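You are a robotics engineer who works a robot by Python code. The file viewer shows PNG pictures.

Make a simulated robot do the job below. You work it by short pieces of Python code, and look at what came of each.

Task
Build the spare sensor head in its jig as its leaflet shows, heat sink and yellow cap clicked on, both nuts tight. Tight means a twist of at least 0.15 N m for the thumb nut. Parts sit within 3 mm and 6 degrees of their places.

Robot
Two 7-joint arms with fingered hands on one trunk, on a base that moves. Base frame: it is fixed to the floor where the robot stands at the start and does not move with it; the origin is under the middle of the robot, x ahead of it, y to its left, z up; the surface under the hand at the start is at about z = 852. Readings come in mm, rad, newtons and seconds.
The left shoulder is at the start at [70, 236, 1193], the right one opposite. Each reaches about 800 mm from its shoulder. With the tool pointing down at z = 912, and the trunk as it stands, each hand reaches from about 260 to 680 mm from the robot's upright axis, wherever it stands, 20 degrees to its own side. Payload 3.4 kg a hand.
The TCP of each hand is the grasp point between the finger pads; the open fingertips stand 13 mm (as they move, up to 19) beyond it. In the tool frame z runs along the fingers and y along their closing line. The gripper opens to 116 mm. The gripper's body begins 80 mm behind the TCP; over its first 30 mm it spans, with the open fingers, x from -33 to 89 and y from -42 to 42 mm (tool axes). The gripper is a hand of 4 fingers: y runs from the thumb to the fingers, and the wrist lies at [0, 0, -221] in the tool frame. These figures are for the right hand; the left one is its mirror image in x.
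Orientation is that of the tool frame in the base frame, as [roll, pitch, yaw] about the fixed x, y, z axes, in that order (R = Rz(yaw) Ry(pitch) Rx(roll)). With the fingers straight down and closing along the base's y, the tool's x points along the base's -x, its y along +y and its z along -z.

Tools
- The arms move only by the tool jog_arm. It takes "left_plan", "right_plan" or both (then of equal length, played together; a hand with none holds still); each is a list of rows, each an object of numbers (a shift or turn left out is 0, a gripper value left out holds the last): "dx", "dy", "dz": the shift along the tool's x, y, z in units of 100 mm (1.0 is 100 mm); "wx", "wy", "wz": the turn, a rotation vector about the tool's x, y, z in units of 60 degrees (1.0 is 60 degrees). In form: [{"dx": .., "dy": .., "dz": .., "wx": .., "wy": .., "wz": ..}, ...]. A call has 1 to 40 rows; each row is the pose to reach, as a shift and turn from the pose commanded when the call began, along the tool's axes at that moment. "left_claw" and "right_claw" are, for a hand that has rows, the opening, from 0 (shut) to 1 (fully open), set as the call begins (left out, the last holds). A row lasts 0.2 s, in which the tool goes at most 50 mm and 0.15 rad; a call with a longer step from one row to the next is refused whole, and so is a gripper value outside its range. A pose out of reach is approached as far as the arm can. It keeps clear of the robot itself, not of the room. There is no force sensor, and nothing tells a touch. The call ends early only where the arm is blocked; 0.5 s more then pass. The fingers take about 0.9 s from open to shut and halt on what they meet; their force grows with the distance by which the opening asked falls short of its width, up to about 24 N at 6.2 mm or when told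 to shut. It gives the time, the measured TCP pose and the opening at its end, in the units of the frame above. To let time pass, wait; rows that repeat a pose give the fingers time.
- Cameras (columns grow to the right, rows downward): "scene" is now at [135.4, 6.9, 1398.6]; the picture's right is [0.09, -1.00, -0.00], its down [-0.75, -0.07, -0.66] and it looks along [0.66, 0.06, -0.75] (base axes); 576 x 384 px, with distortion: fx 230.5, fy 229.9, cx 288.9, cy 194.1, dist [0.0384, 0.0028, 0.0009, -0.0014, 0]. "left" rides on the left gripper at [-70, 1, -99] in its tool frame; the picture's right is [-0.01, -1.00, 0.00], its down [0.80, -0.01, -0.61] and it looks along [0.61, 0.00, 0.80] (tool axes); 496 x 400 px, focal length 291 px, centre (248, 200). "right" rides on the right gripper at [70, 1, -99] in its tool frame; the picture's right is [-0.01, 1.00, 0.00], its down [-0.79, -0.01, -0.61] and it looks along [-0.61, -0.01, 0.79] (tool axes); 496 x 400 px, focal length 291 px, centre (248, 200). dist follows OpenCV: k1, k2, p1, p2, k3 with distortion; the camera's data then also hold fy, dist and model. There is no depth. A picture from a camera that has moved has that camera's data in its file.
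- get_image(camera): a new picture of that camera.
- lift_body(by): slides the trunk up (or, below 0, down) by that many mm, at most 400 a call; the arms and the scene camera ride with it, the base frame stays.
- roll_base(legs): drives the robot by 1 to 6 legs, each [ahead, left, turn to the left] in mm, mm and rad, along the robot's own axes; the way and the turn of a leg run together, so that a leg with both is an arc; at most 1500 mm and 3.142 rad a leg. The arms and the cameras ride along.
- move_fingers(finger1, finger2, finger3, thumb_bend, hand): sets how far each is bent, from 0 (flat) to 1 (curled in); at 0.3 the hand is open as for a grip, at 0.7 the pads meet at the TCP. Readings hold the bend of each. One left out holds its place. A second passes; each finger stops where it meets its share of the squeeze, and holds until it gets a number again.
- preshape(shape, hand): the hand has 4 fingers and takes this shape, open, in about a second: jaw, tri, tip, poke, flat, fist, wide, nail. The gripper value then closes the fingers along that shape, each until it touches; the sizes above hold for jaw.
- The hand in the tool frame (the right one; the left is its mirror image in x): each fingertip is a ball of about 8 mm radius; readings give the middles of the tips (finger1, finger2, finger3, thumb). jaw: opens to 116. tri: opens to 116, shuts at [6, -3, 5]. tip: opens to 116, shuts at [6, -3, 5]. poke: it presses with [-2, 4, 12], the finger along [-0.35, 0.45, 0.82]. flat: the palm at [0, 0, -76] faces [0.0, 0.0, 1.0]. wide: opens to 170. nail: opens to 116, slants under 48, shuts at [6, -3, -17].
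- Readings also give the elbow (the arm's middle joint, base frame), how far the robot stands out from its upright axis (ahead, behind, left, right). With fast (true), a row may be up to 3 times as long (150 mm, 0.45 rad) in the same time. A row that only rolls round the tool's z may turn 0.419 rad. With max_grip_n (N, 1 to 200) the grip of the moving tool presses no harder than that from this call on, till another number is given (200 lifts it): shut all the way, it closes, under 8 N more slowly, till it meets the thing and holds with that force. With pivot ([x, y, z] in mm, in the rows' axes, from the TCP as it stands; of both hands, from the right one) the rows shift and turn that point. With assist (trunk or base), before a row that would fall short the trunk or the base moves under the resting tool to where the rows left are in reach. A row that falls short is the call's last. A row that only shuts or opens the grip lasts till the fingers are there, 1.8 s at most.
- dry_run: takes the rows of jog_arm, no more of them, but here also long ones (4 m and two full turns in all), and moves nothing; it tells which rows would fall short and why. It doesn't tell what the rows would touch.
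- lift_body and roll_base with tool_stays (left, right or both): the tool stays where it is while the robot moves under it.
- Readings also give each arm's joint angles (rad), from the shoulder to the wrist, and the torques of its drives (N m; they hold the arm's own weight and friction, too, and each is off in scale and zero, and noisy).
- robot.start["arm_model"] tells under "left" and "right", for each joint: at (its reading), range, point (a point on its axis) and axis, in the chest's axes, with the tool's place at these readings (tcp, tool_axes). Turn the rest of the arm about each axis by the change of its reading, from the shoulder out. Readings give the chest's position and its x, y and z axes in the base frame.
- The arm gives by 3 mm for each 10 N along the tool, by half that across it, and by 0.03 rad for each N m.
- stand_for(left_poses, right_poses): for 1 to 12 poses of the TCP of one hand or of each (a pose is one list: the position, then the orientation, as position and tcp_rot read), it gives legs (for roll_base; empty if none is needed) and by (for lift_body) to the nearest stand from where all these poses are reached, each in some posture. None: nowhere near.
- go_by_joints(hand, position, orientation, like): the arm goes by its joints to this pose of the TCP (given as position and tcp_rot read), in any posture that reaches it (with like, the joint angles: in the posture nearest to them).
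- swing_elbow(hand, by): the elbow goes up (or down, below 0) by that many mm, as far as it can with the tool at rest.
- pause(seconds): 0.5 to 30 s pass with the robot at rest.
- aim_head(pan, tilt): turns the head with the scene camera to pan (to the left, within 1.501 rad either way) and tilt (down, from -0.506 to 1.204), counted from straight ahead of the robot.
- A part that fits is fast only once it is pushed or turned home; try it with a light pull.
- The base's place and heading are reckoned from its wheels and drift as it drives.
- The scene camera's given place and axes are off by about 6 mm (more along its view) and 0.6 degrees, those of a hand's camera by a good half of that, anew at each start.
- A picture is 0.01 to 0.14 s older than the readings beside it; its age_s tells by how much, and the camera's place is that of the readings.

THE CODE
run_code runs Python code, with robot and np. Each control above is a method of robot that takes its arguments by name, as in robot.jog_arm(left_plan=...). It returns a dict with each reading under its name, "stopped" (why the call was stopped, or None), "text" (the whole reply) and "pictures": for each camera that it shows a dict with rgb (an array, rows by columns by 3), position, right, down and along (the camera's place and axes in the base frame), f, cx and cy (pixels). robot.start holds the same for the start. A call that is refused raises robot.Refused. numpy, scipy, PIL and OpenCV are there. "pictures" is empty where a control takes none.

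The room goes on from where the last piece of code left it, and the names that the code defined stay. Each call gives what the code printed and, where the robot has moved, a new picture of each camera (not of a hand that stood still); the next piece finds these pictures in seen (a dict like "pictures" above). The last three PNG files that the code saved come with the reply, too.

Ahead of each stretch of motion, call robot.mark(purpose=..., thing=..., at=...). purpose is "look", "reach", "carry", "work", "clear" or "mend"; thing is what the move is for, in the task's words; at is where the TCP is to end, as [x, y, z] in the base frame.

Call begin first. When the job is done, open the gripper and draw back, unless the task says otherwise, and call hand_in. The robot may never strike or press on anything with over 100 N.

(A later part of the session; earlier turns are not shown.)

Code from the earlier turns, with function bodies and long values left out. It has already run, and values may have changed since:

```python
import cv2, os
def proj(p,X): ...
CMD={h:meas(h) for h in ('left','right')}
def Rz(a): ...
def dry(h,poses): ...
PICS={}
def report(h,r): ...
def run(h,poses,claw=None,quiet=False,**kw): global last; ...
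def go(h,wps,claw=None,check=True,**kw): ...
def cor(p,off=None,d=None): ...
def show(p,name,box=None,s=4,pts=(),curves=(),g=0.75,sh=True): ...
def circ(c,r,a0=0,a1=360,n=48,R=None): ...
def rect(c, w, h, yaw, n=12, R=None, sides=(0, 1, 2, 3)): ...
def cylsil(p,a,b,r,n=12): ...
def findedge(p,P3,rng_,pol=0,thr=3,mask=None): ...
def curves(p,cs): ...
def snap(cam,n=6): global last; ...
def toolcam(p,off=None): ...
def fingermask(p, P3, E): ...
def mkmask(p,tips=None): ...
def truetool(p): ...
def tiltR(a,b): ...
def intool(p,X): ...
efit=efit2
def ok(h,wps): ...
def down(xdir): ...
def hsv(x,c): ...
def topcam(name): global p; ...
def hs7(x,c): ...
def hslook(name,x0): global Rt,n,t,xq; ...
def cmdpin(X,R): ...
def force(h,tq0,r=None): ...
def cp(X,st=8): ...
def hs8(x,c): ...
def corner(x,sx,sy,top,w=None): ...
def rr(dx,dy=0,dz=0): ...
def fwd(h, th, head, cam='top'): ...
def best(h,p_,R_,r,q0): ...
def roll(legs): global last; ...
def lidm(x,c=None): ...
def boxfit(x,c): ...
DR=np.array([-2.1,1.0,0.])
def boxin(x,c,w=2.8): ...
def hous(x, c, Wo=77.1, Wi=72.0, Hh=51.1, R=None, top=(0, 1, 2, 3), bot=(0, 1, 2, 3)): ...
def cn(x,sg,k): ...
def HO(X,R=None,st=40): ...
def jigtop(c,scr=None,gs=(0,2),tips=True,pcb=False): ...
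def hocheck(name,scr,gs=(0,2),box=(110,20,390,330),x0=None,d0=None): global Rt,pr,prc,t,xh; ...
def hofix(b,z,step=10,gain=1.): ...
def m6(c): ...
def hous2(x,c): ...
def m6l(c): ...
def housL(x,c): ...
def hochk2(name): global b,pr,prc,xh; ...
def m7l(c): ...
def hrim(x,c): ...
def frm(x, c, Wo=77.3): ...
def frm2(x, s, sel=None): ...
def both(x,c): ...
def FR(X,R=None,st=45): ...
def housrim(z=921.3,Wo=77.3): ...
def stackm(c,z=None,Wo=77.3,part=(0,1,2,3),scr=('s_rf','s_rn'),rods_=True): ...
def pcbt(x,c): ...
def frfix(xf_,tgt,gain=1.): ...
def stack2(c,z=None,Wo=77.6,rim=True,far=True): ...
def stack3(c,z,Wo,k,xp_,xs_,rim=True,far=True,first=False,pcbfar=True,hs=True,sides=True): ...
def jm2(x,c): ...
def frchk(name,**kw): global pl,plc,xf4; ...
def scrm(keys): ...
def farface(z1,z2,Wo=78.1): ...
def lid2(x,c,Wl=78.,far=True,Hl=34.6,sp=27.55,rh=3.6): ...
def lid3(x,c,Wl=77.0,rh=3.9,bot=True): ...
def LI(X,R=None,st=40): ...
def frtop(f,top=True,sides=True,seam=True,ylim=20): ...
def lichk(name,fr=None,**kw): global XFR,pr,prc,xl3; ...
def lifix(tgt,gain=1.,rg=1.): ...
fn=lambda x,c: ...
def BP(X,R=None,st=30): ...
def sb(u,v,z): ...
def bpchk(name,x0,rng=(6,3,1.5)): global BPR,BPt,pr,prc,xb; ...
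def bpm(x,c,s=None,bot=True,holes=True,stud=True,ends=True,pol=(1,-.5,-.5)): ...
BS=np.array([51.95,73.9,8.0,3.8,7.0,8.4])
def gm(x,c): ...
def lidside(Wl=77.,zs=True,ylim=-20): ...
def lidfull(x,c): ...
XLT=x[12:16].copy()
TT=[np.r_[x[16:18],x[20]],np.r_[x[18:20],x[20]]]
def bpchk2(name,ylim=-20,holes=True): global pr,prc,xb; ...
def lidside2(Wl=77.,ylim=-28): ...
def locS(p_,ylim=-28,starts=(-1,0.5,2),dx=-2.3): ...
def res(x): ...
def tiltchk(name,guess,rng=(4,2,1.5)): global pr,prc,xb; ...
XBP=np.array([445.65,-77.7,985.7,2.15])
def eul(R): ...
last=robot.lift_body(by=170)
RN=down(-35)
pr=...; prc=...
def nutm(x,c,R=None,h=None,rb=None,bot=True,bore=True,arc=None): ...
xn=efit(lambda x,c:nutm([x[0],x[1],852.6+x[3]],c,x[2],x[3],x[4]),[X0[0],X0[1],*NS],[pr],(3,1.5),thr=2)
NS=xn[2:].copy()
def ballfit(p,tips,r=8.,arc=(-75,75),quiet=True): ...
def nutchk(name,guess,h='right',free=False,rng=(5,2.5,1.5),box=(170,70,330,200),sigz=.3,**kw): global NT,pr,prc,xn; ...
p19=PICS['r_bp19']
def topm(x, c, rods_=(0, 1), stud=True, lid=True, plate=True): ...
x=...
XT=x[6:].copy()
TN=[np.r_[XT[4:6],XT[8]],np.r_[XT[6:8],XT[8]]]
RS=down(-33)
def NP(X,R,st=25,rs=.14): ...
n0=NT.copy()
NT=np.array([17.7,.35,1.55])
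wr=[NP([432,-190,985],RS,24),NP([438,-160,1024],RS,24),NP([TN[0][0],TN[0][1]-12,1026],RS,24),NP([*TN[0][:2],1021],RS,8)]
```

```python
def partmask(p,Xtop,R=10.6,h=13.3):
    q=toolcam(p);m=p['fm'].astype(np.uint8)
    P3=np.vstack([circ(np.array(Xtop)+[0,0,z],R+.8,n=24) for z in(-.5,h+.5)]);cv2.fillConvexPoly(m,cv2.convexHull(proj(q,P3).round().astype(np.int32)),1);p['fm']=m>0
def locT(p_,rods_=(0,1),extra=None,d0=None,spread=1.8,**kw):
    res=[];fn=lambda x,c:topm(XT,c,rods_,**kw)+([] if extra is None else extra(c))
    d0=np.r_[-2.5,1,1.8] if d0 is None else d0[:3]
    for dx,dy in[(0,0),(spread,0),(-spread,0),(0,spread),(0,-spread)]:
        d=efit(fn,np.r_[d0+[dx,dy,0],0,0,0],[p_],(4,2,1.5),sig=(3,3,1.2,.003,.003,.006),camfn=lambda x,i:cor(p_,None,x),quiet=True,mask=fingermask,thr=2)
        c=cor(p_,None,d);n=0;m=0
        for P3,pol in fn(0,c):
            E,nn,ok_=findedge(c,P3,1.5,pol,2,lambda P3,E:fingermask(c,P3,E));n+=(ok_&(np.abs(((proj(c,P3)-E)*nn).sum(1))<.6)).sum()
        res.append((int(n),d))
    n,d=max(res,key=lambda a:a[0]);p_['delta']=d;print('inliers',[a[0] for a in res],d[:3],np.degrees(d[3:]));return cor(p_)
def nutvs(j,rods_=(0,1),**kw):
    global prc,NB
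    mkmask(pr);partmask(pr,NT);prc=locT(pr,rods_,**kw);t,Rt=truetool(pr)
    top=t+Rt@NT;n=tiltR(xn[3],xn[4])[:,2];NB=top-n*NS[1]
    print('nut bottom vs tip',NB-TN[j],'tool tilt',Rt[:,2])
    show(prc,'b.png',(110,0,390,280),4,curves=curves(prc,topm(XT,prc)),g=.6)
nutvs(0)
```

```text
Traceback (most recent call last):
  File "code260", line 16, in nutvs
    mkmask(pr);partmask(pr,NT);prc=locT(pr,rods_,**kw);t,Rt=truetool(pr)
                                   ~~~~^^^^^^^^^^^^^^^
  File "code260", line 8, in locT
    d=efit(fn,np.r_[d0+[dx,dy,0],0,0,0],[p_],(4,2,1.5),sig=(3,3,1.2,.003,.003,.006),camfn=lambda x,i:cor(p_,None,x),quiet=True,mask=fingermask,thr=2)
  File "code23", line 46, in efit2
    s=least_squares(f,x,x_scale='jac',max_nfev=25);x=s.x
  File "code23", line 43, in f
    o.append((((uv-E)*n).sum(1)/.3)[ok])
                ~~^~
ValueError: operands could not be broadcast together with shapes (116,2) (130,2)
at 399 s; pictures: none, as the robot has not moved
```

```python
def locT(p_,rods_=(0,1),extra=None,d0=None,spread=1.8,**kw):
    d0=np.r_[-2.5,1,1.8] if d0 is None else d0[:3]
    c0=cor(p_,None,np.r_[d0,0,0,0]);M=topm(XT,c0,rods_,**kw)+([] if extra is None else extra(c0))
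    res=[];fn=lambda x,c:M
    for dx,dy in[(0,0),(spread,0),(-spread,0),(0,spread),(0,-spread)]:
        d=efit(fn,np.r_[d0+[dx,dy,0],0,0,0],[p_],(4,2,1.5),sig=(3,3,1.2,.003,.003,.006),camfn=lambda x,i:cor(p_,None,x),quiet=True,mask=fingermask,thr=2)
        c=cor(p_,None,d);n=0
        for P3,pol in M:
            E,nn,ok_=findedge(c,P3,1.5,pol,2,lambda P3,E:fingermask(c,P3,E));n+=(ok_&(np.abs(((proj(c,P3)-E)*nn).sum(1))<.6)).sum()
        res.append((int(n),d))
    n,d=max(res,key=lambda a:a[0]);p_['delta']=d;print('inliers',[a[0] for a in res],d[:3],np.degrees(d[3:]));return cor(p_)
nutvs(0)
```

```text
inliers [59, 59, 57, 59, 23] [-1.61  1.91  1.4 ] [-0.16  0.02 -0.2 ]
nut bottom vs tip [-1.28  0.04 10.27] tool tilt [-0. -0. -1.]
at 399 s; pictures: b.png
```

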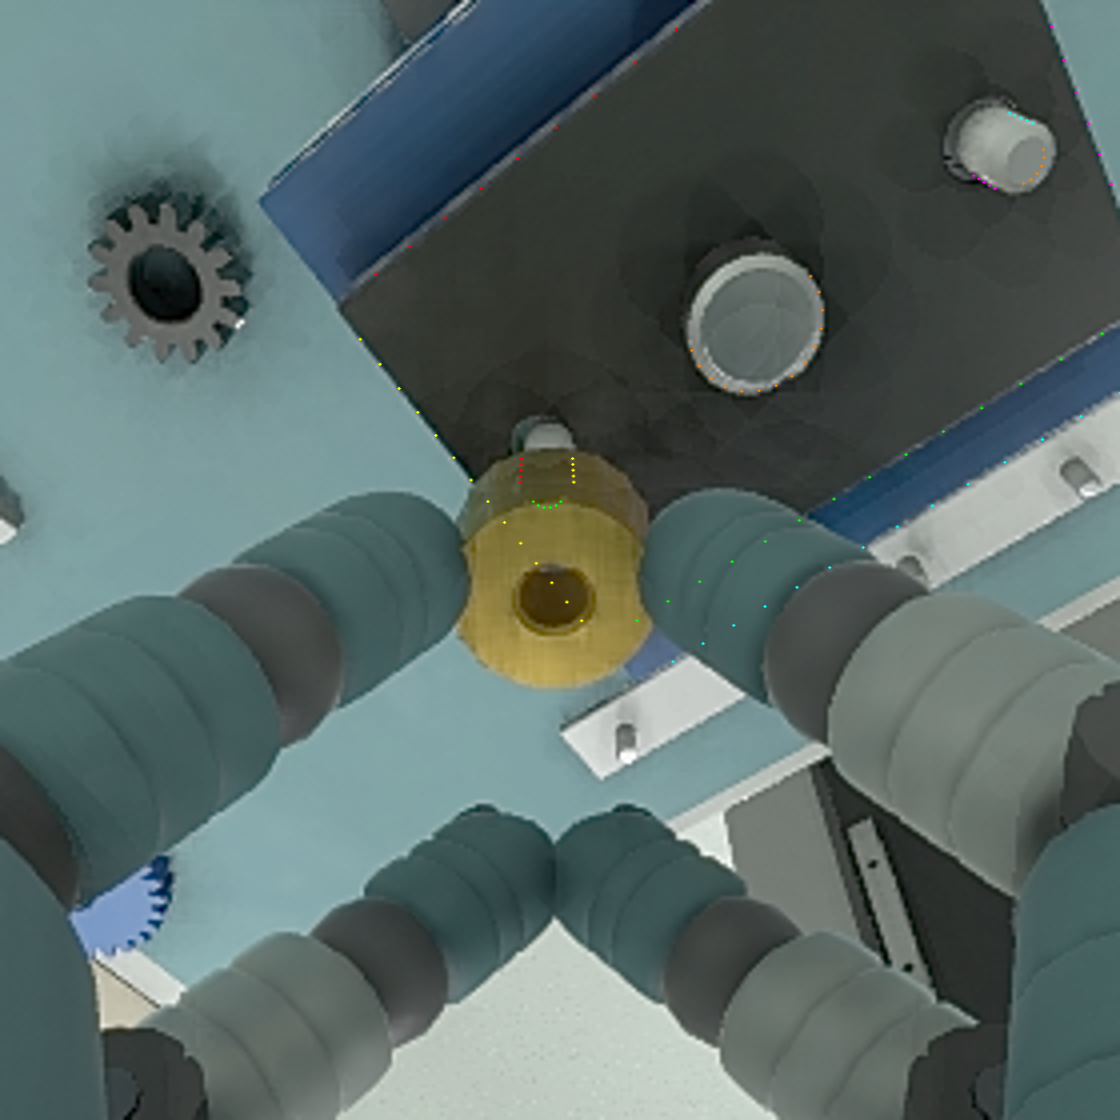

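```python
c,R_=CMD['right'];e_=NB-TN[0]
go('right',[(c+[-e_[0],-e_[1],-4],R_,4.5),(c+[-e_[0],-e_[1],-(e_[2]-1.8)],R_,4.5)])
nutchk('n8',NT,free=True,sigz=.1,bore=False);nutvs(0)
```

```text
t=399.4 right pos [ 430.6  -41.9 1013.4] d_cmd [ 0.95 -1.19  0.82] rot err(deg) [-0.17  0.11 -0.  ] w=13.6 stopped=None
fit [ 442.59  -51.98 1012.14   -0.73   -0.55] n 34 of 34 med px 0.09 inl 1.0
nut top in tool [17.22  0.15  1.61] tilt [-0.73 -0.55]
inliers [56, 56, 56, 56, 26] [-1.48  2.18  3.28] [-0.07  0.21 -0.06]
nut bottom vs tip [-0.93 -0.44  2.55] tool tilt [-0.01 -0.   -1.  ]
at 399 s; pictures: scene, right, a.png, b.png
```

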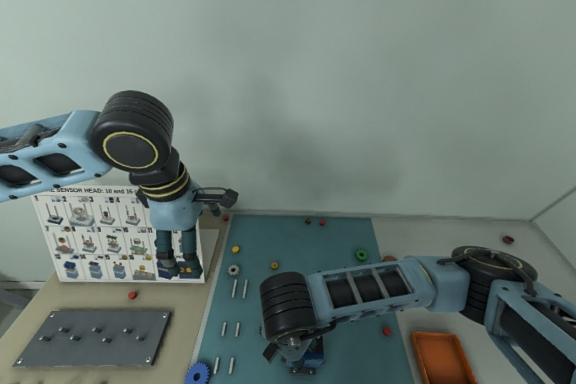

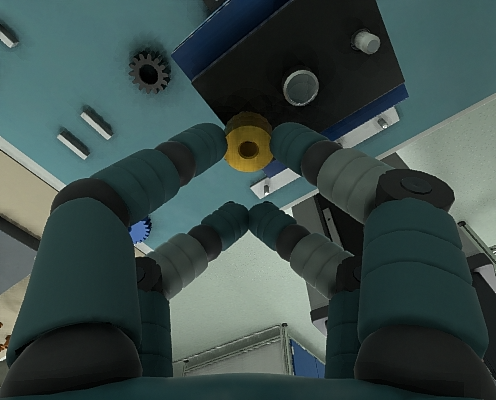

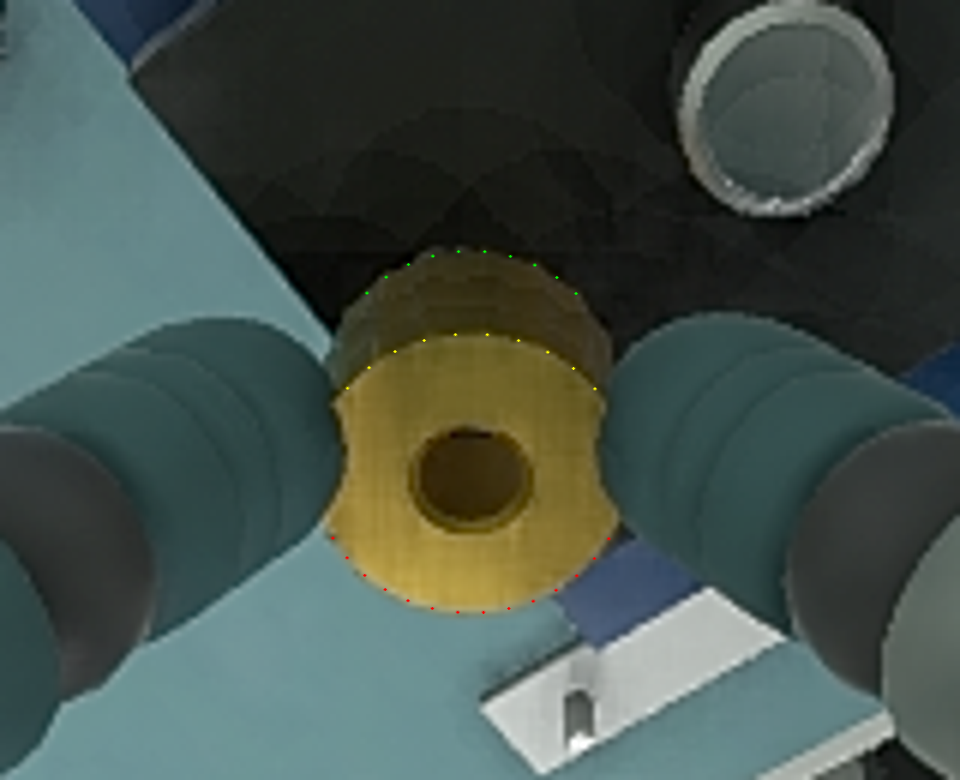

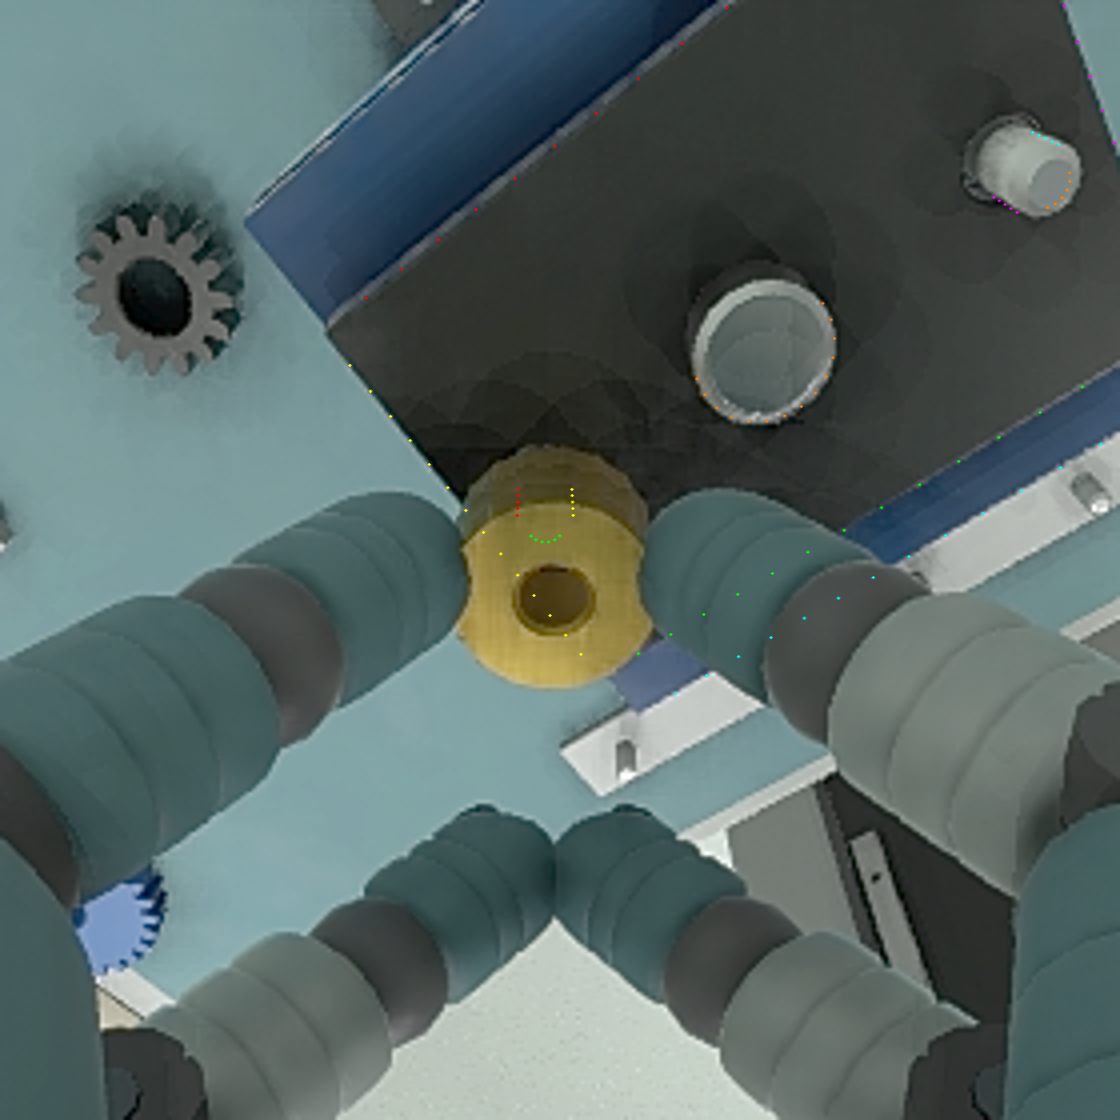

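```python
c,R_=CMD['right'];e_=NB-TN[0]
go('right',[(c+[-e_[0],-e_[1],-1.5],R_,4.5)],check=False)
nutchk('n9',NT,free=True,sigz=.1,bore=False);nutvs(0)
e_=NB-TN[0]
if np.linalg.norm(e_[:2])<.7:
    c,R_=CMD['right'];tq0=np.array(last['right_joint torques'])
    go('right',[(c+[-e_[0]*.7,-e_[1]*.7,-e_[2]-3],R_,1.5)],check=False)
    force('right',tq0)
    nutchk('n10',NT,free=True,sigz=1.,bore=False);nutvs(0)
```

```text
t=400.0 right pos [ 431.6  -43.6 1011.6] d_cmd [ 1.02 -3.33  0.52] rot err(deg) [-0.17  0.11 -0.  ] w=13.7 stopped=None
fit [ 444.98  -51.65 1010.75   -1.02   -1.06] n 34 of 34 med px 0.07 inl 1.0
nut top in tool [17.23  0.13  1.6 ] tilt [-1.02 -1.06]
inliers [58, 29, 57, 57, 54] [-2.78  1.74  2.84] [-0.09  0.24 -0.2 ]
nut bottom vs tip [ 0.31 -0.55  0.72] tool tilt [-0.01 -0.   -1.  ]
t=401.0 right pos [ 432.8  -42.4 1008.9] d_cmd [ 2.43 -2.52  1.54] rot err(deg) [-0.17  0.11 -0.12] w=13.6 stopped=None
force by the hand [-0.3  1.  -0.2] res [-0.12 -0.49  0.04 -0.32 -0.01  0.17 -0.05]
fit [ 444.57  -51.58 1008.03   -1.3    -1.31] n 34 of 34 med px 0.04 inl 1.0
nut top in tool [17.29  0.15  1.5 ] tilt [-1.3  -1.31]
inliers [51, 51, 51, 51, 51] [-2.12  1.8   2.49] [-0.02  0.18 -0.18]
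nut bottom vs tip [ 0.7  -0.38 -2.35] tool tilt [-0.01 -0.   -1.  ]
at 401 s; pictures: scene, right, a.png, b.png
```

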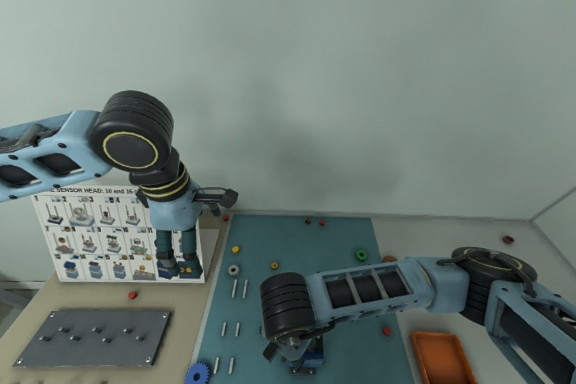

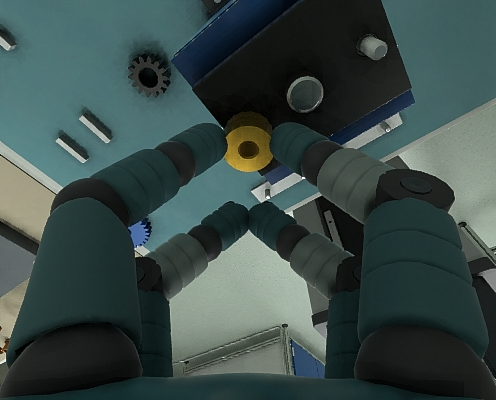

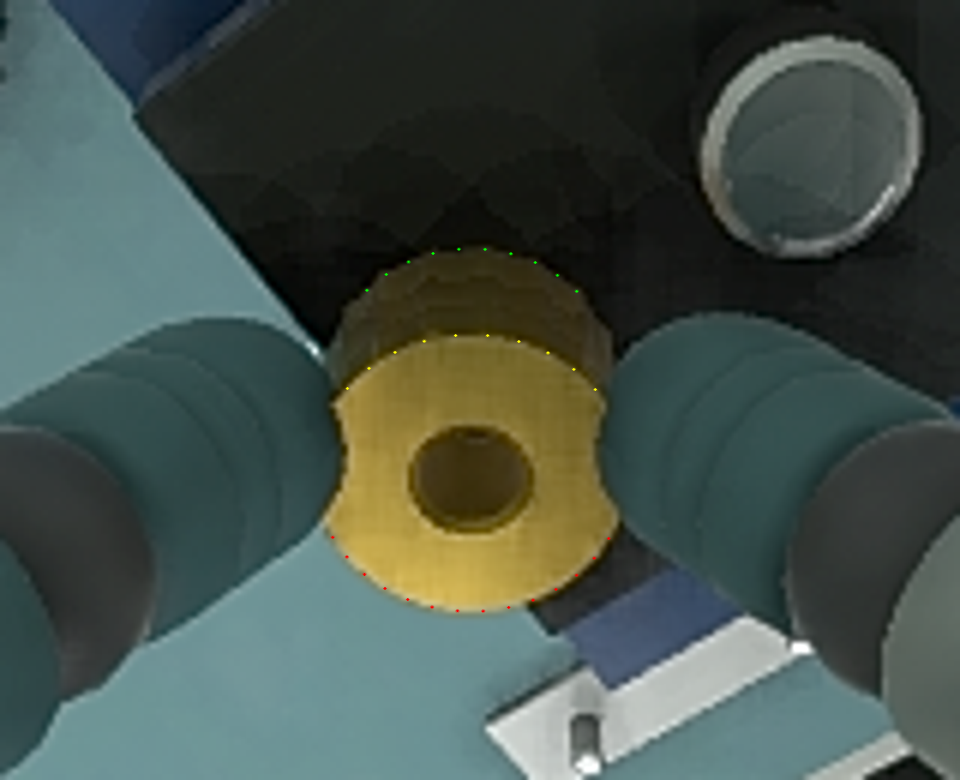

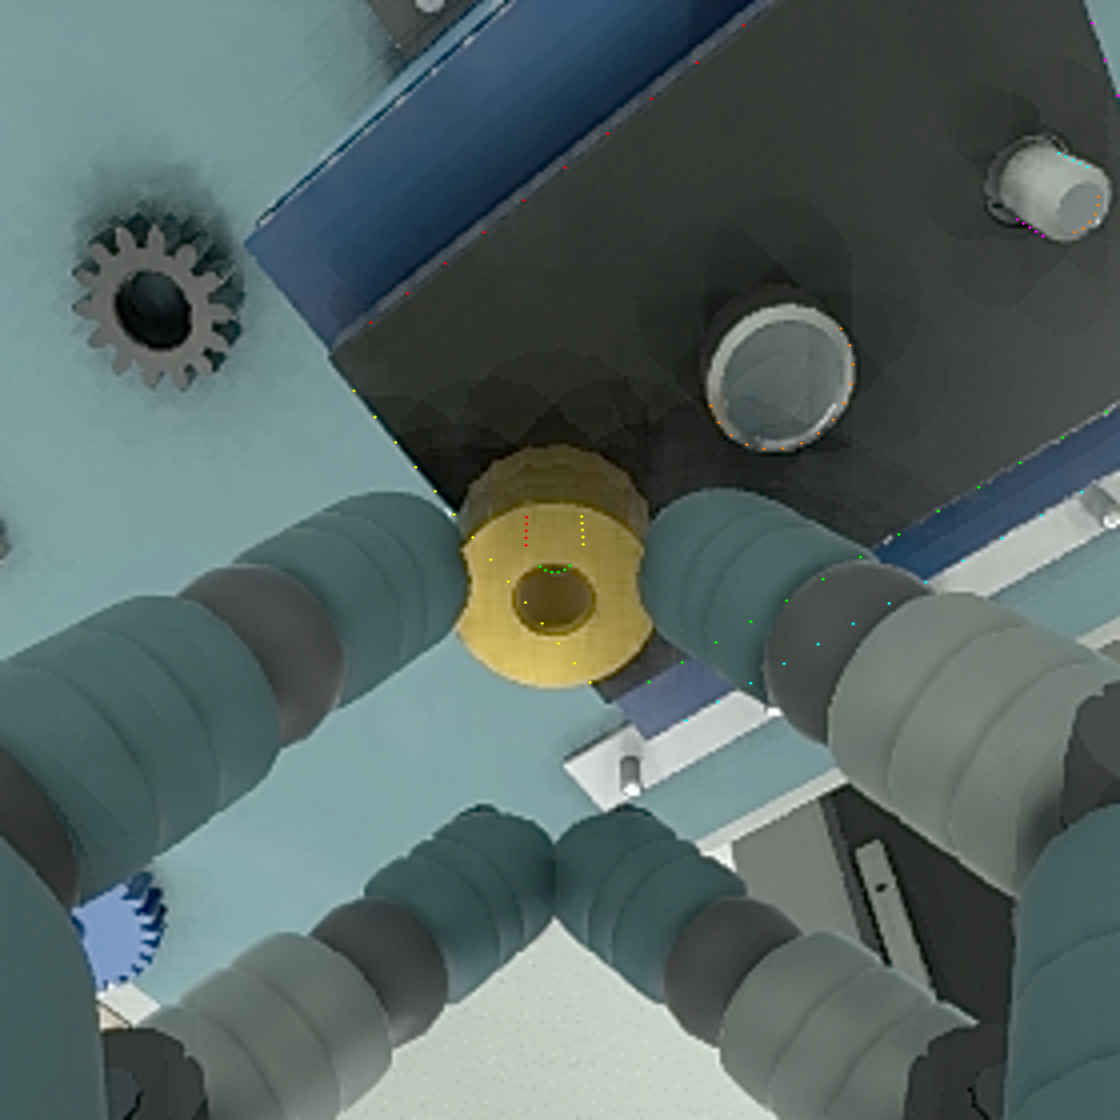

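```python
robot.mark(purpose='work',thing='thumb nut',at=[432,-42,1000])
c,R_=CMD['right'];e_=NB-TN[0]
go('right',[(c+[-.4,.2,-3],R_,1.5)],check=False)
force('right',tq0)
nutchk('n11',NT,free=True,sigz=1.5,bore=False);nutvs(0)
```

```text
t=402.1 right pos [ 432.2  -41.9 1005.6] d_cmd [ 2.23 -2.22  1.24] rot err(deg) [-0.17  0.11 -0.12] w=13.4 stopped=None
force by the hand [-0.9  1.9  0.2] res [ 0.22 -0.28 -0.1  -0.28  0.08  0.03 -0.07]
fit [ 445.22  -52.34 1004.81    0.19    0.52] n 34 of 34 med px 0.09 inl 1.0
nut top in tool [17.47  0.29  1.4 ] tilt [0.19 0.52]
inliers [49, 49, 49, 49, 33] [-2.28  1.43  2.14] [-0.    0.3  -0.46]
nut bottom vs tip [ 0.7  -0.93 -5.82] tool tilt [-0.01 -0.   -1.  ]
at 402 s; pictures: scene, right, a.png, b.png
```

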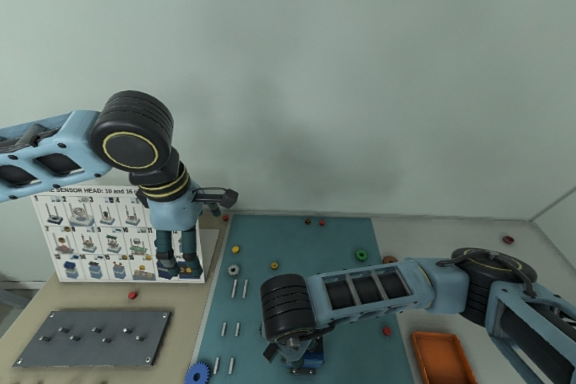

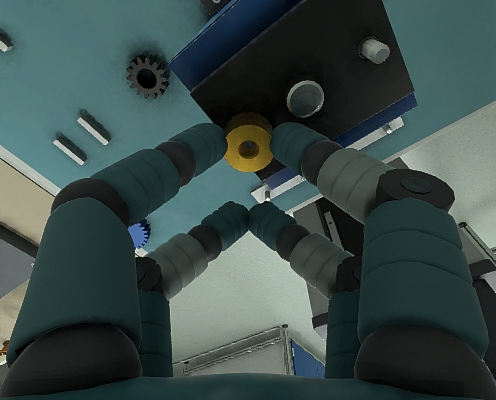

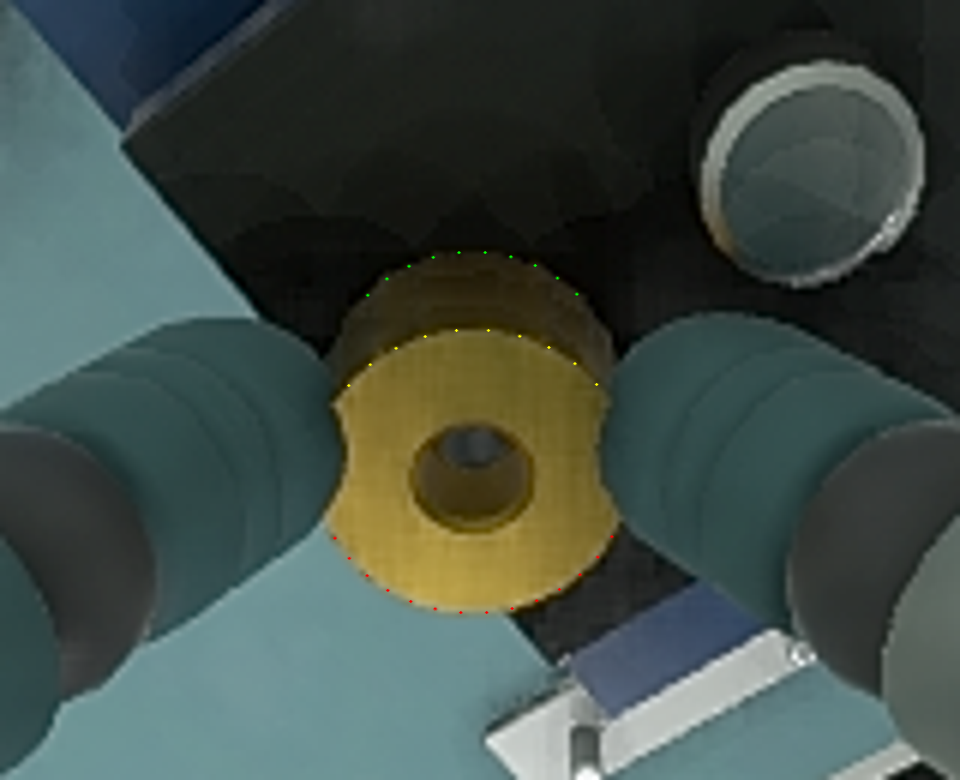

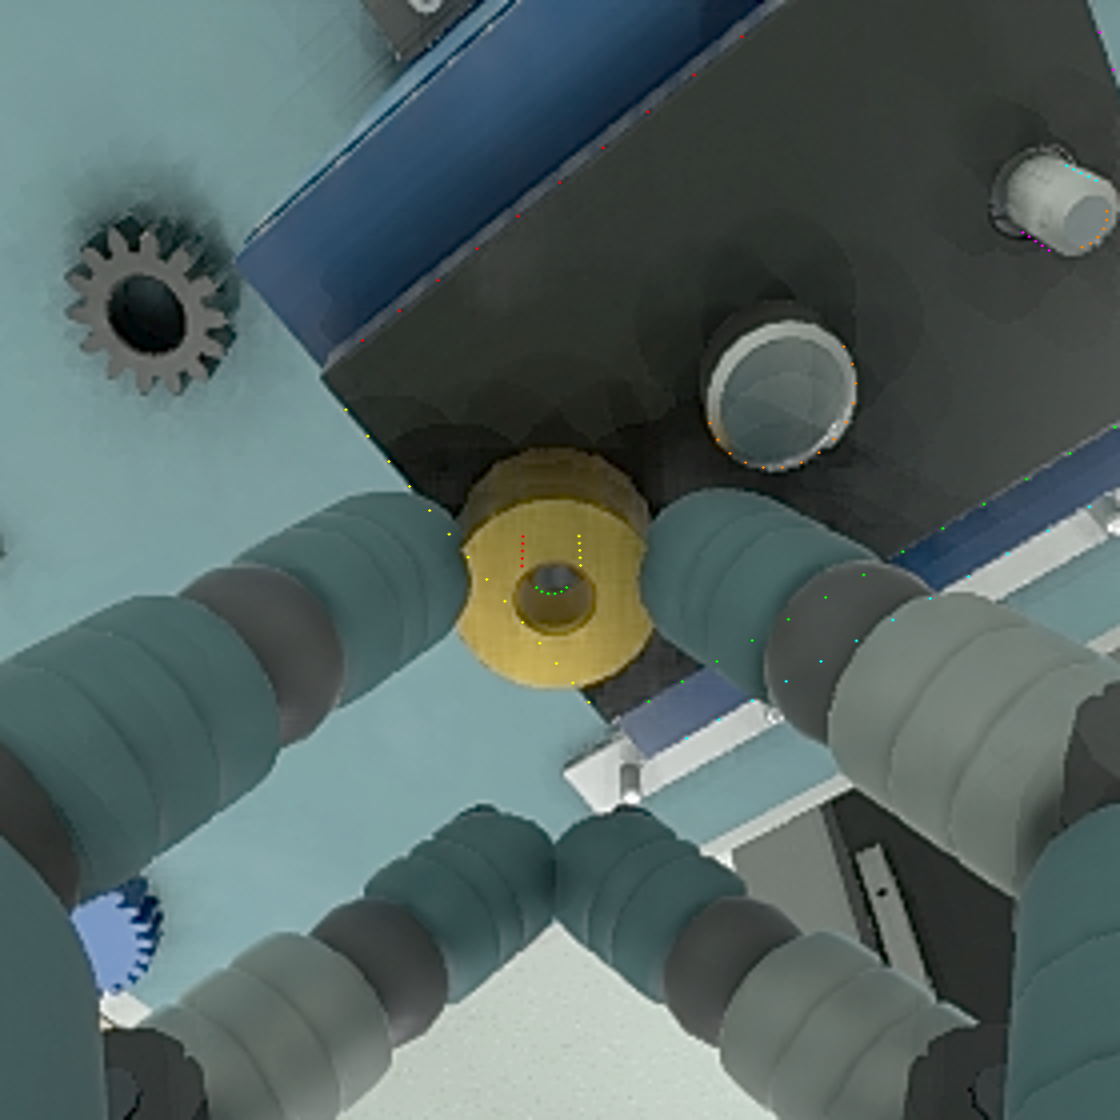

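```python
c,R_=CMD['right']
go('right',[(c+[-.3,.5,-3],R_,1.5)],check=False)
force('right',tq0)
nutchk('n12',NT,free=True,sigz=1.5,bore=False);nutvs(0)
```

```text
t=402.9 right pos [ 432.2  -41.7 1004.5] d_cmd [ 2.53 -2.52  3.14] rot err(deg) [-0.17 -0.09 -0.12] w=13.5 stopped=None
force by the hand [-3.3  3.3 -5.5] res [ 0.03 -0.14  0.16 -0.39  0.15  0.02  0.  ]
fit [ 443.96  -50.27 1005.18    0.22    0.57] n 34 of 34 med px 0.07 inl 1.0
nut top in tool [17.85  0.2   0.32] tilt [0.22 0.57]
inliers [48, 48, 9, 26, 48] [-1.09 -0.59  2.  ] [-0.06  0.24 -0.5 ]
nut bottom vs tip [ 0.74 -0.94 -5.67] tool tilt [-0. -0. -1.]
at 403 s; pictures: scene, a.png, b.png
```

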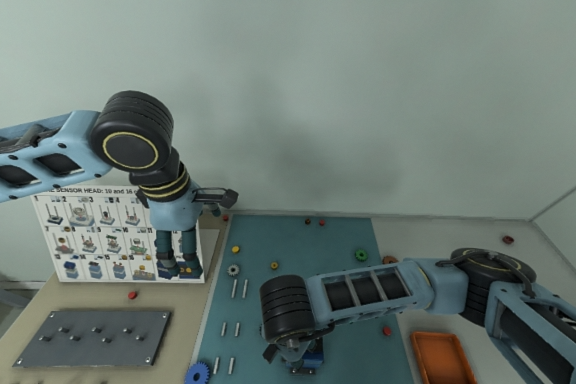

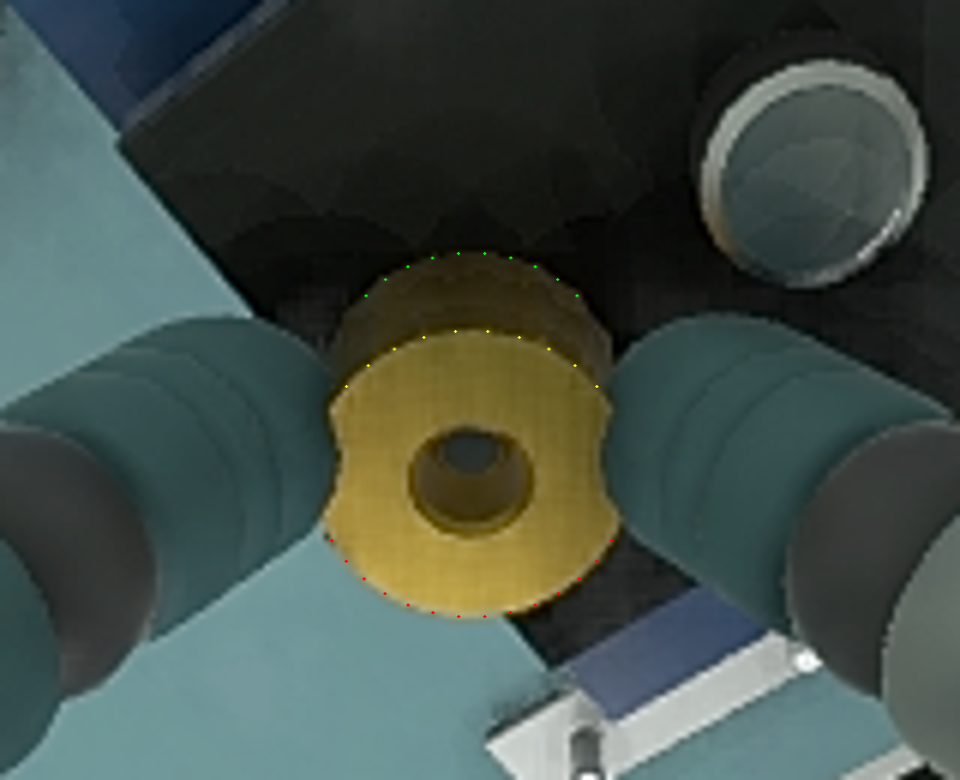

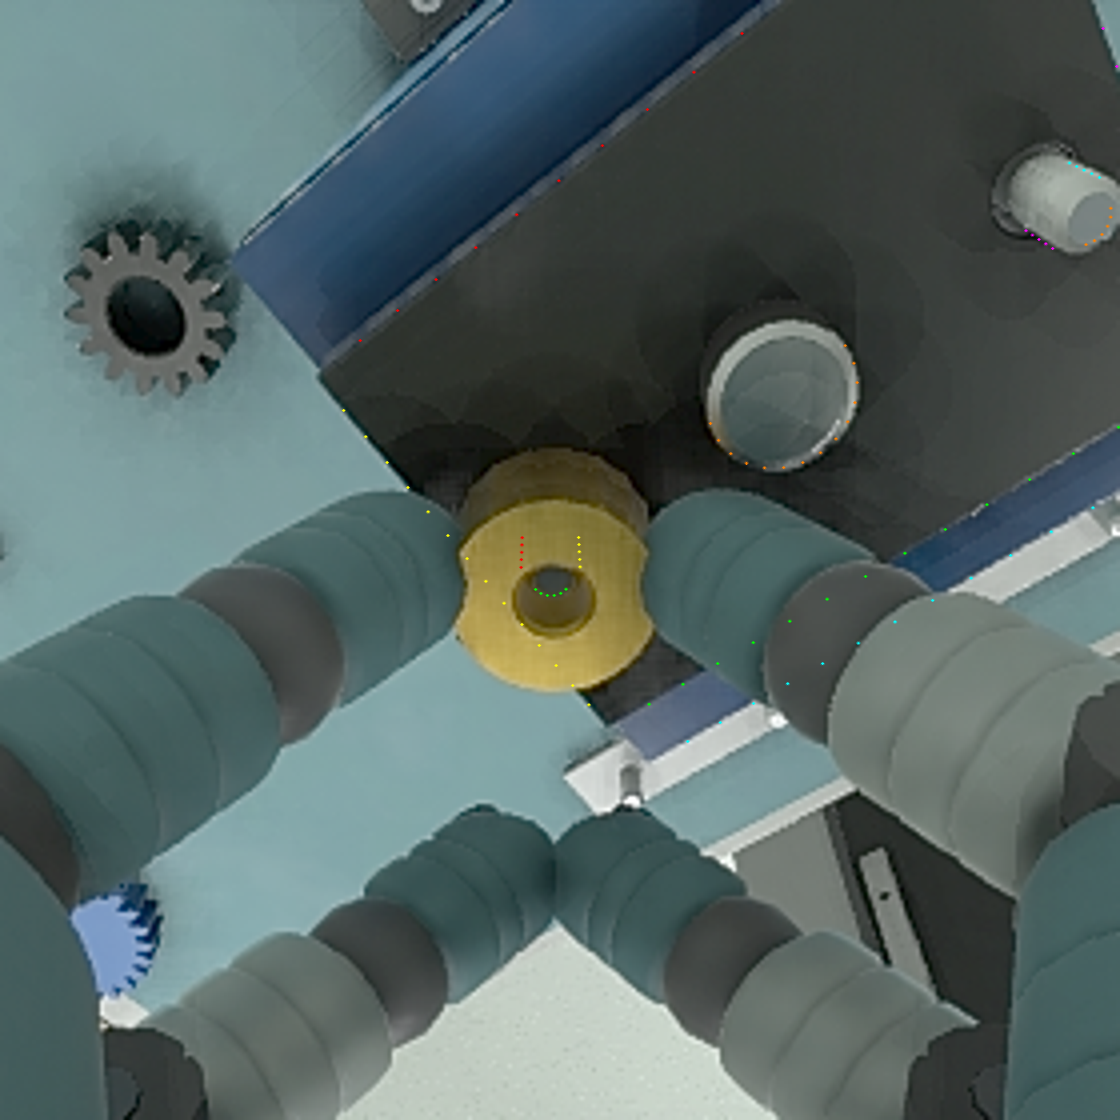

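```python
def azof(h):
    R_=CMD[h][1];v=R_[:,0]*(1 if h=='right' else -1);return np.degrees(np.arctan2(v[1],v[0]))
def arc(h,daz,pin,dz=0,rs=.148,shift=(0,0),start=None):
    c,R_=start or CMD[h];piv=c+R_@np.array(pin,float);n=int(np.ceil(abs(np.radians(daz))/rs));o=[]
    for i in range(1,n+1):
        s=i/n;R1=Rz(daz*s)@R_;o.append((piv+np.r_[np.array(shift)*min(1,3*s),dz*s]-R1@np.array(pin,float),R1))
    return o
print(azof('right'))
ps=arc('right',-107,[17.7,.2,4.6],dz=-.3)
print(dry('right',ps).split('\n')[0])
run('right',ps);force('right',tq0);print(last['right_joint torques'],last['right_fingertips'])
nutchk('n13',NT,free=False,sigz=1.5,bore=False,rng=(8,4,2,1.5));nutvs(0)
```

```text
-33.0
every row is in reach
t=406.1 right pos [ 459.5  -39.4 1002.6] d_cmd [ 1.41 -1.64  1.54] rot err(deg) [0.17 0.29 0.14] w=13.7 stopped=None
force by the hand [ 2.9  3.8 -3.1] res [-0.32  0.13 -0.23  0.6  -0.31  0.02  0.06]
[7.39, -1.03, 4.45, 1.67, -0.99, -0.83, 0.08] [[18.7, 16.3, 4.6], [-19.3, 6.9, 2.4], [-18.4, -5.4, 2.5], [19.6, -16.3, 5.2]]
fit [ 443.93  -49.9  1003.45    0.03   -0.04] n 34 of 34 med px 0.19 inl 1.0
nut top in tool [17.92  0.15  0.26] tilt [ 0.03 -0.04]
inliers [46, 27, 46, 22, 46] [-2.3  -0.56  2.96] [-0.07  0.06  0.08]
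nut bottom vs tip [-0.33 -0.93 -6.67] tool tilt [-0. -0. -1.]
at 406 s; pictures: scene, right, a.png, b.png
```

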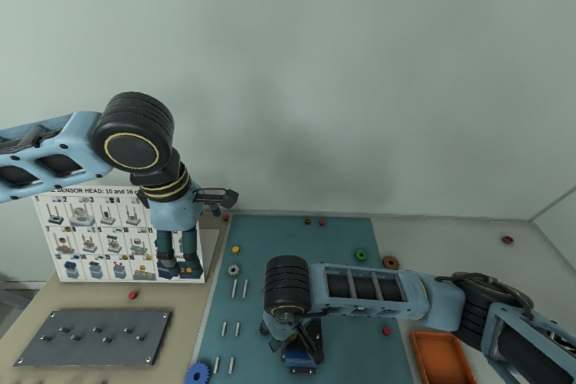

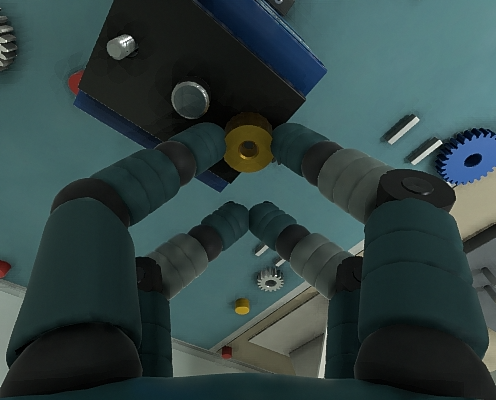

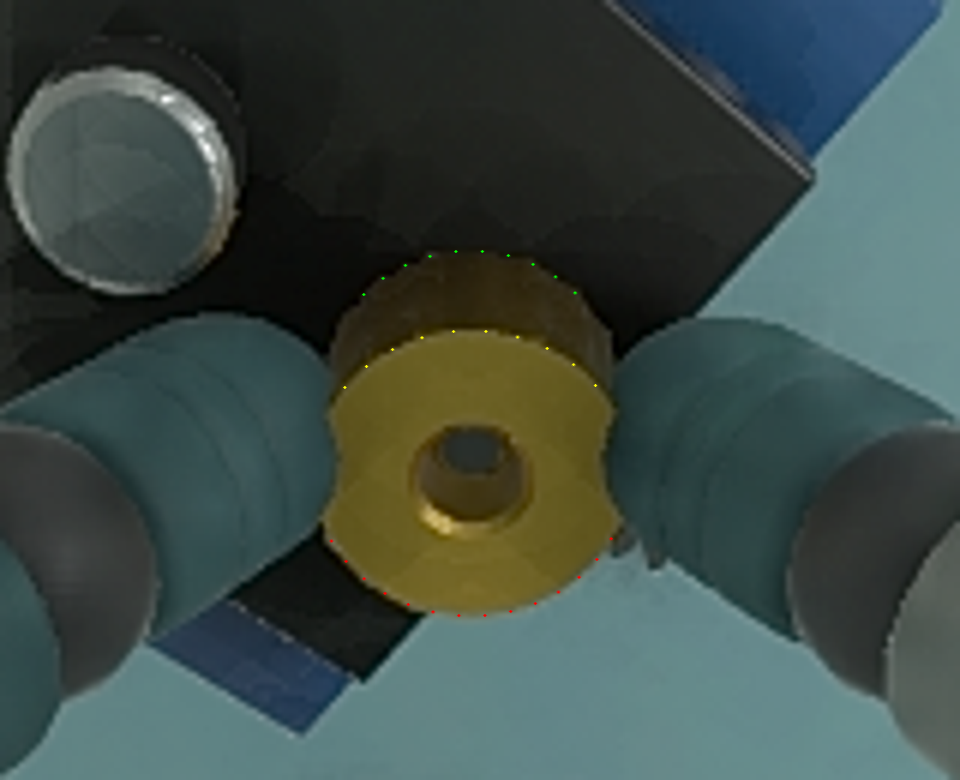

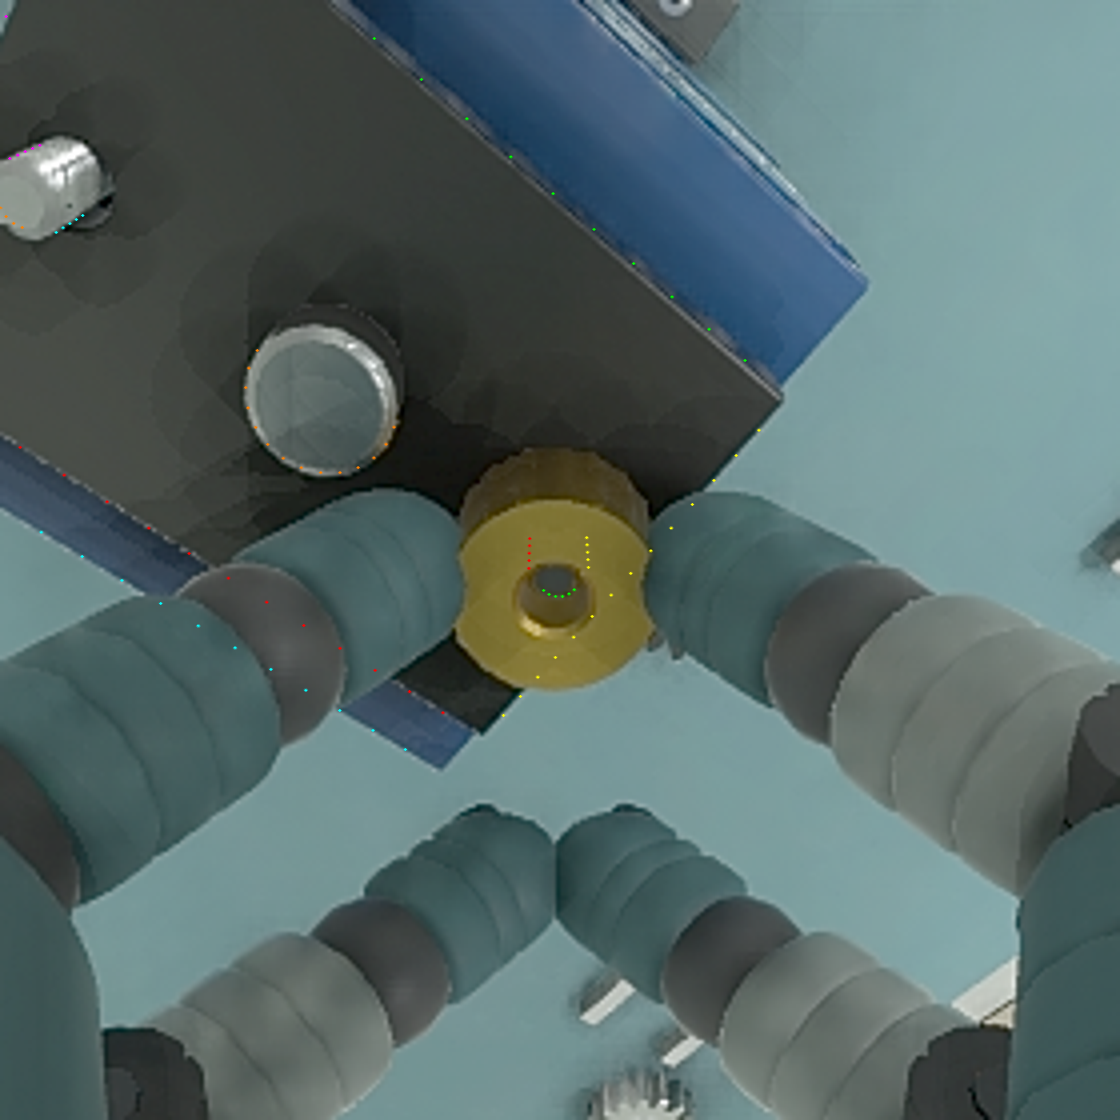

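```python
def nutfit(h,guess,name=None,sigz=1.5,rng=(6,3,1.5),j=0,loc_=True,pic=True,rods_=(0,1),extra=None):
    global pr,prc,xn,NT,NB
    pr=snap(h,8);pr['key']='R';mkmask(pr)
    if name: PICS[h[0]+'_'+name]=pr
    pr['delta']=np.r_[DR+[0,0,2.],0,0,0];prc=cor(pr);t,Rt=truetool(pr)
    def fn(x,c):
        c0=np.array(x[:3]);v=c['position']-c0;a=np.degrees(np.arctan2(v[1],v[0]));R=NS[0]
        o=[(circ(c0,R,a+115,a+245,14),(1,.3,-1.3)),(circ(c0,R,a-50,a+50,10),0),(circ(c0-[0,0,NS[1]],R,a-45,a+45,10),(1,.3,-1.3))]
        if pr['w']>22: o+=[(circ(c0,R,a+60,a+110,6),(1,.3,-1.3)),(circ(c0,R,a+250,a+300,6),(1,.3,-1.3))]
        return o
    x=efit(fn,t+Rt@np.array(guess,float),[pr],rng,sig=[3,3,sigz],thr=2,quiet=True);xn=np.r_[x,0,0];NT=intool(pr,x);cv=curves(prc,fn(x,prc))
    out='nut in tool %s'%NT.round(2)
    if loc_:
        partmask(pr,NT);import io,contextlib
        with contextlib.redirect_stdout(io.StringIO()) as f_: prc=locT(pr,rods_,extra=extra)
        t,Rt=truetool(pr);top=t+Rt@NT;NB=top-[0,0,NS[1]]
        # height from the known axis: where the ray to the top's centre meets the rod's axis
        o=prc['position'];v=top-o;s=((TN[j][:2]-o[:2])@v[:2])/(v[:2]@v[:2])
        out+=' | off axis %s gap %.2f (by ray %.2f) %s'%((top-TN[j])[:2].round(2),NB[2]-XT[2],(o+s*v)[2]-NS[1]-XT[2],f_.getvalue()[:32])
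        cv+=curves(prc,topm(XT,prc,rods_))
    print(out)
    if pic: show(prc,'a.png',(130,30,370,230),4,curves=cv,g=.6)
def back(h,daz,pin,dz=0,claw=.255,shift=(0,0)):
    ps=[CMD[h]]+arc(h,daz,pin,dz,rs=.27,shift=shift)
    return run(h,ps,claw=claw,fast=True,quiet=True)
back('right',107,[17.9,.15,4.6],dz=2.0)
report('right',last);print(last['right_fingertips'])
tqf=np.array(last['right_joint torques'])
nutfit('right',[18,0,1],'n14')
```

```text
t=408.9 right pos [ 431.4  -42.2 1003.4] d_cmd [ 2.05 -2.92  0.34] rot err(deg) [-0.24  0.22 -0.23] w=29.8 stopped=None
[[18.8, 23.1, 2.8], [-18.7, 23.3, 5.3], [-18.1, -21.9, 4.4], [18.8, -23.2, 4.8]]
nut in tool [18.67  0.14 -0.39] | off axis [ 0.78 -0.91] gap 5.52 (by ray 3.34) inliers [54, 54, 54, 33, 53] [-0
at 409 s; pictures: scene, right, a.png
```

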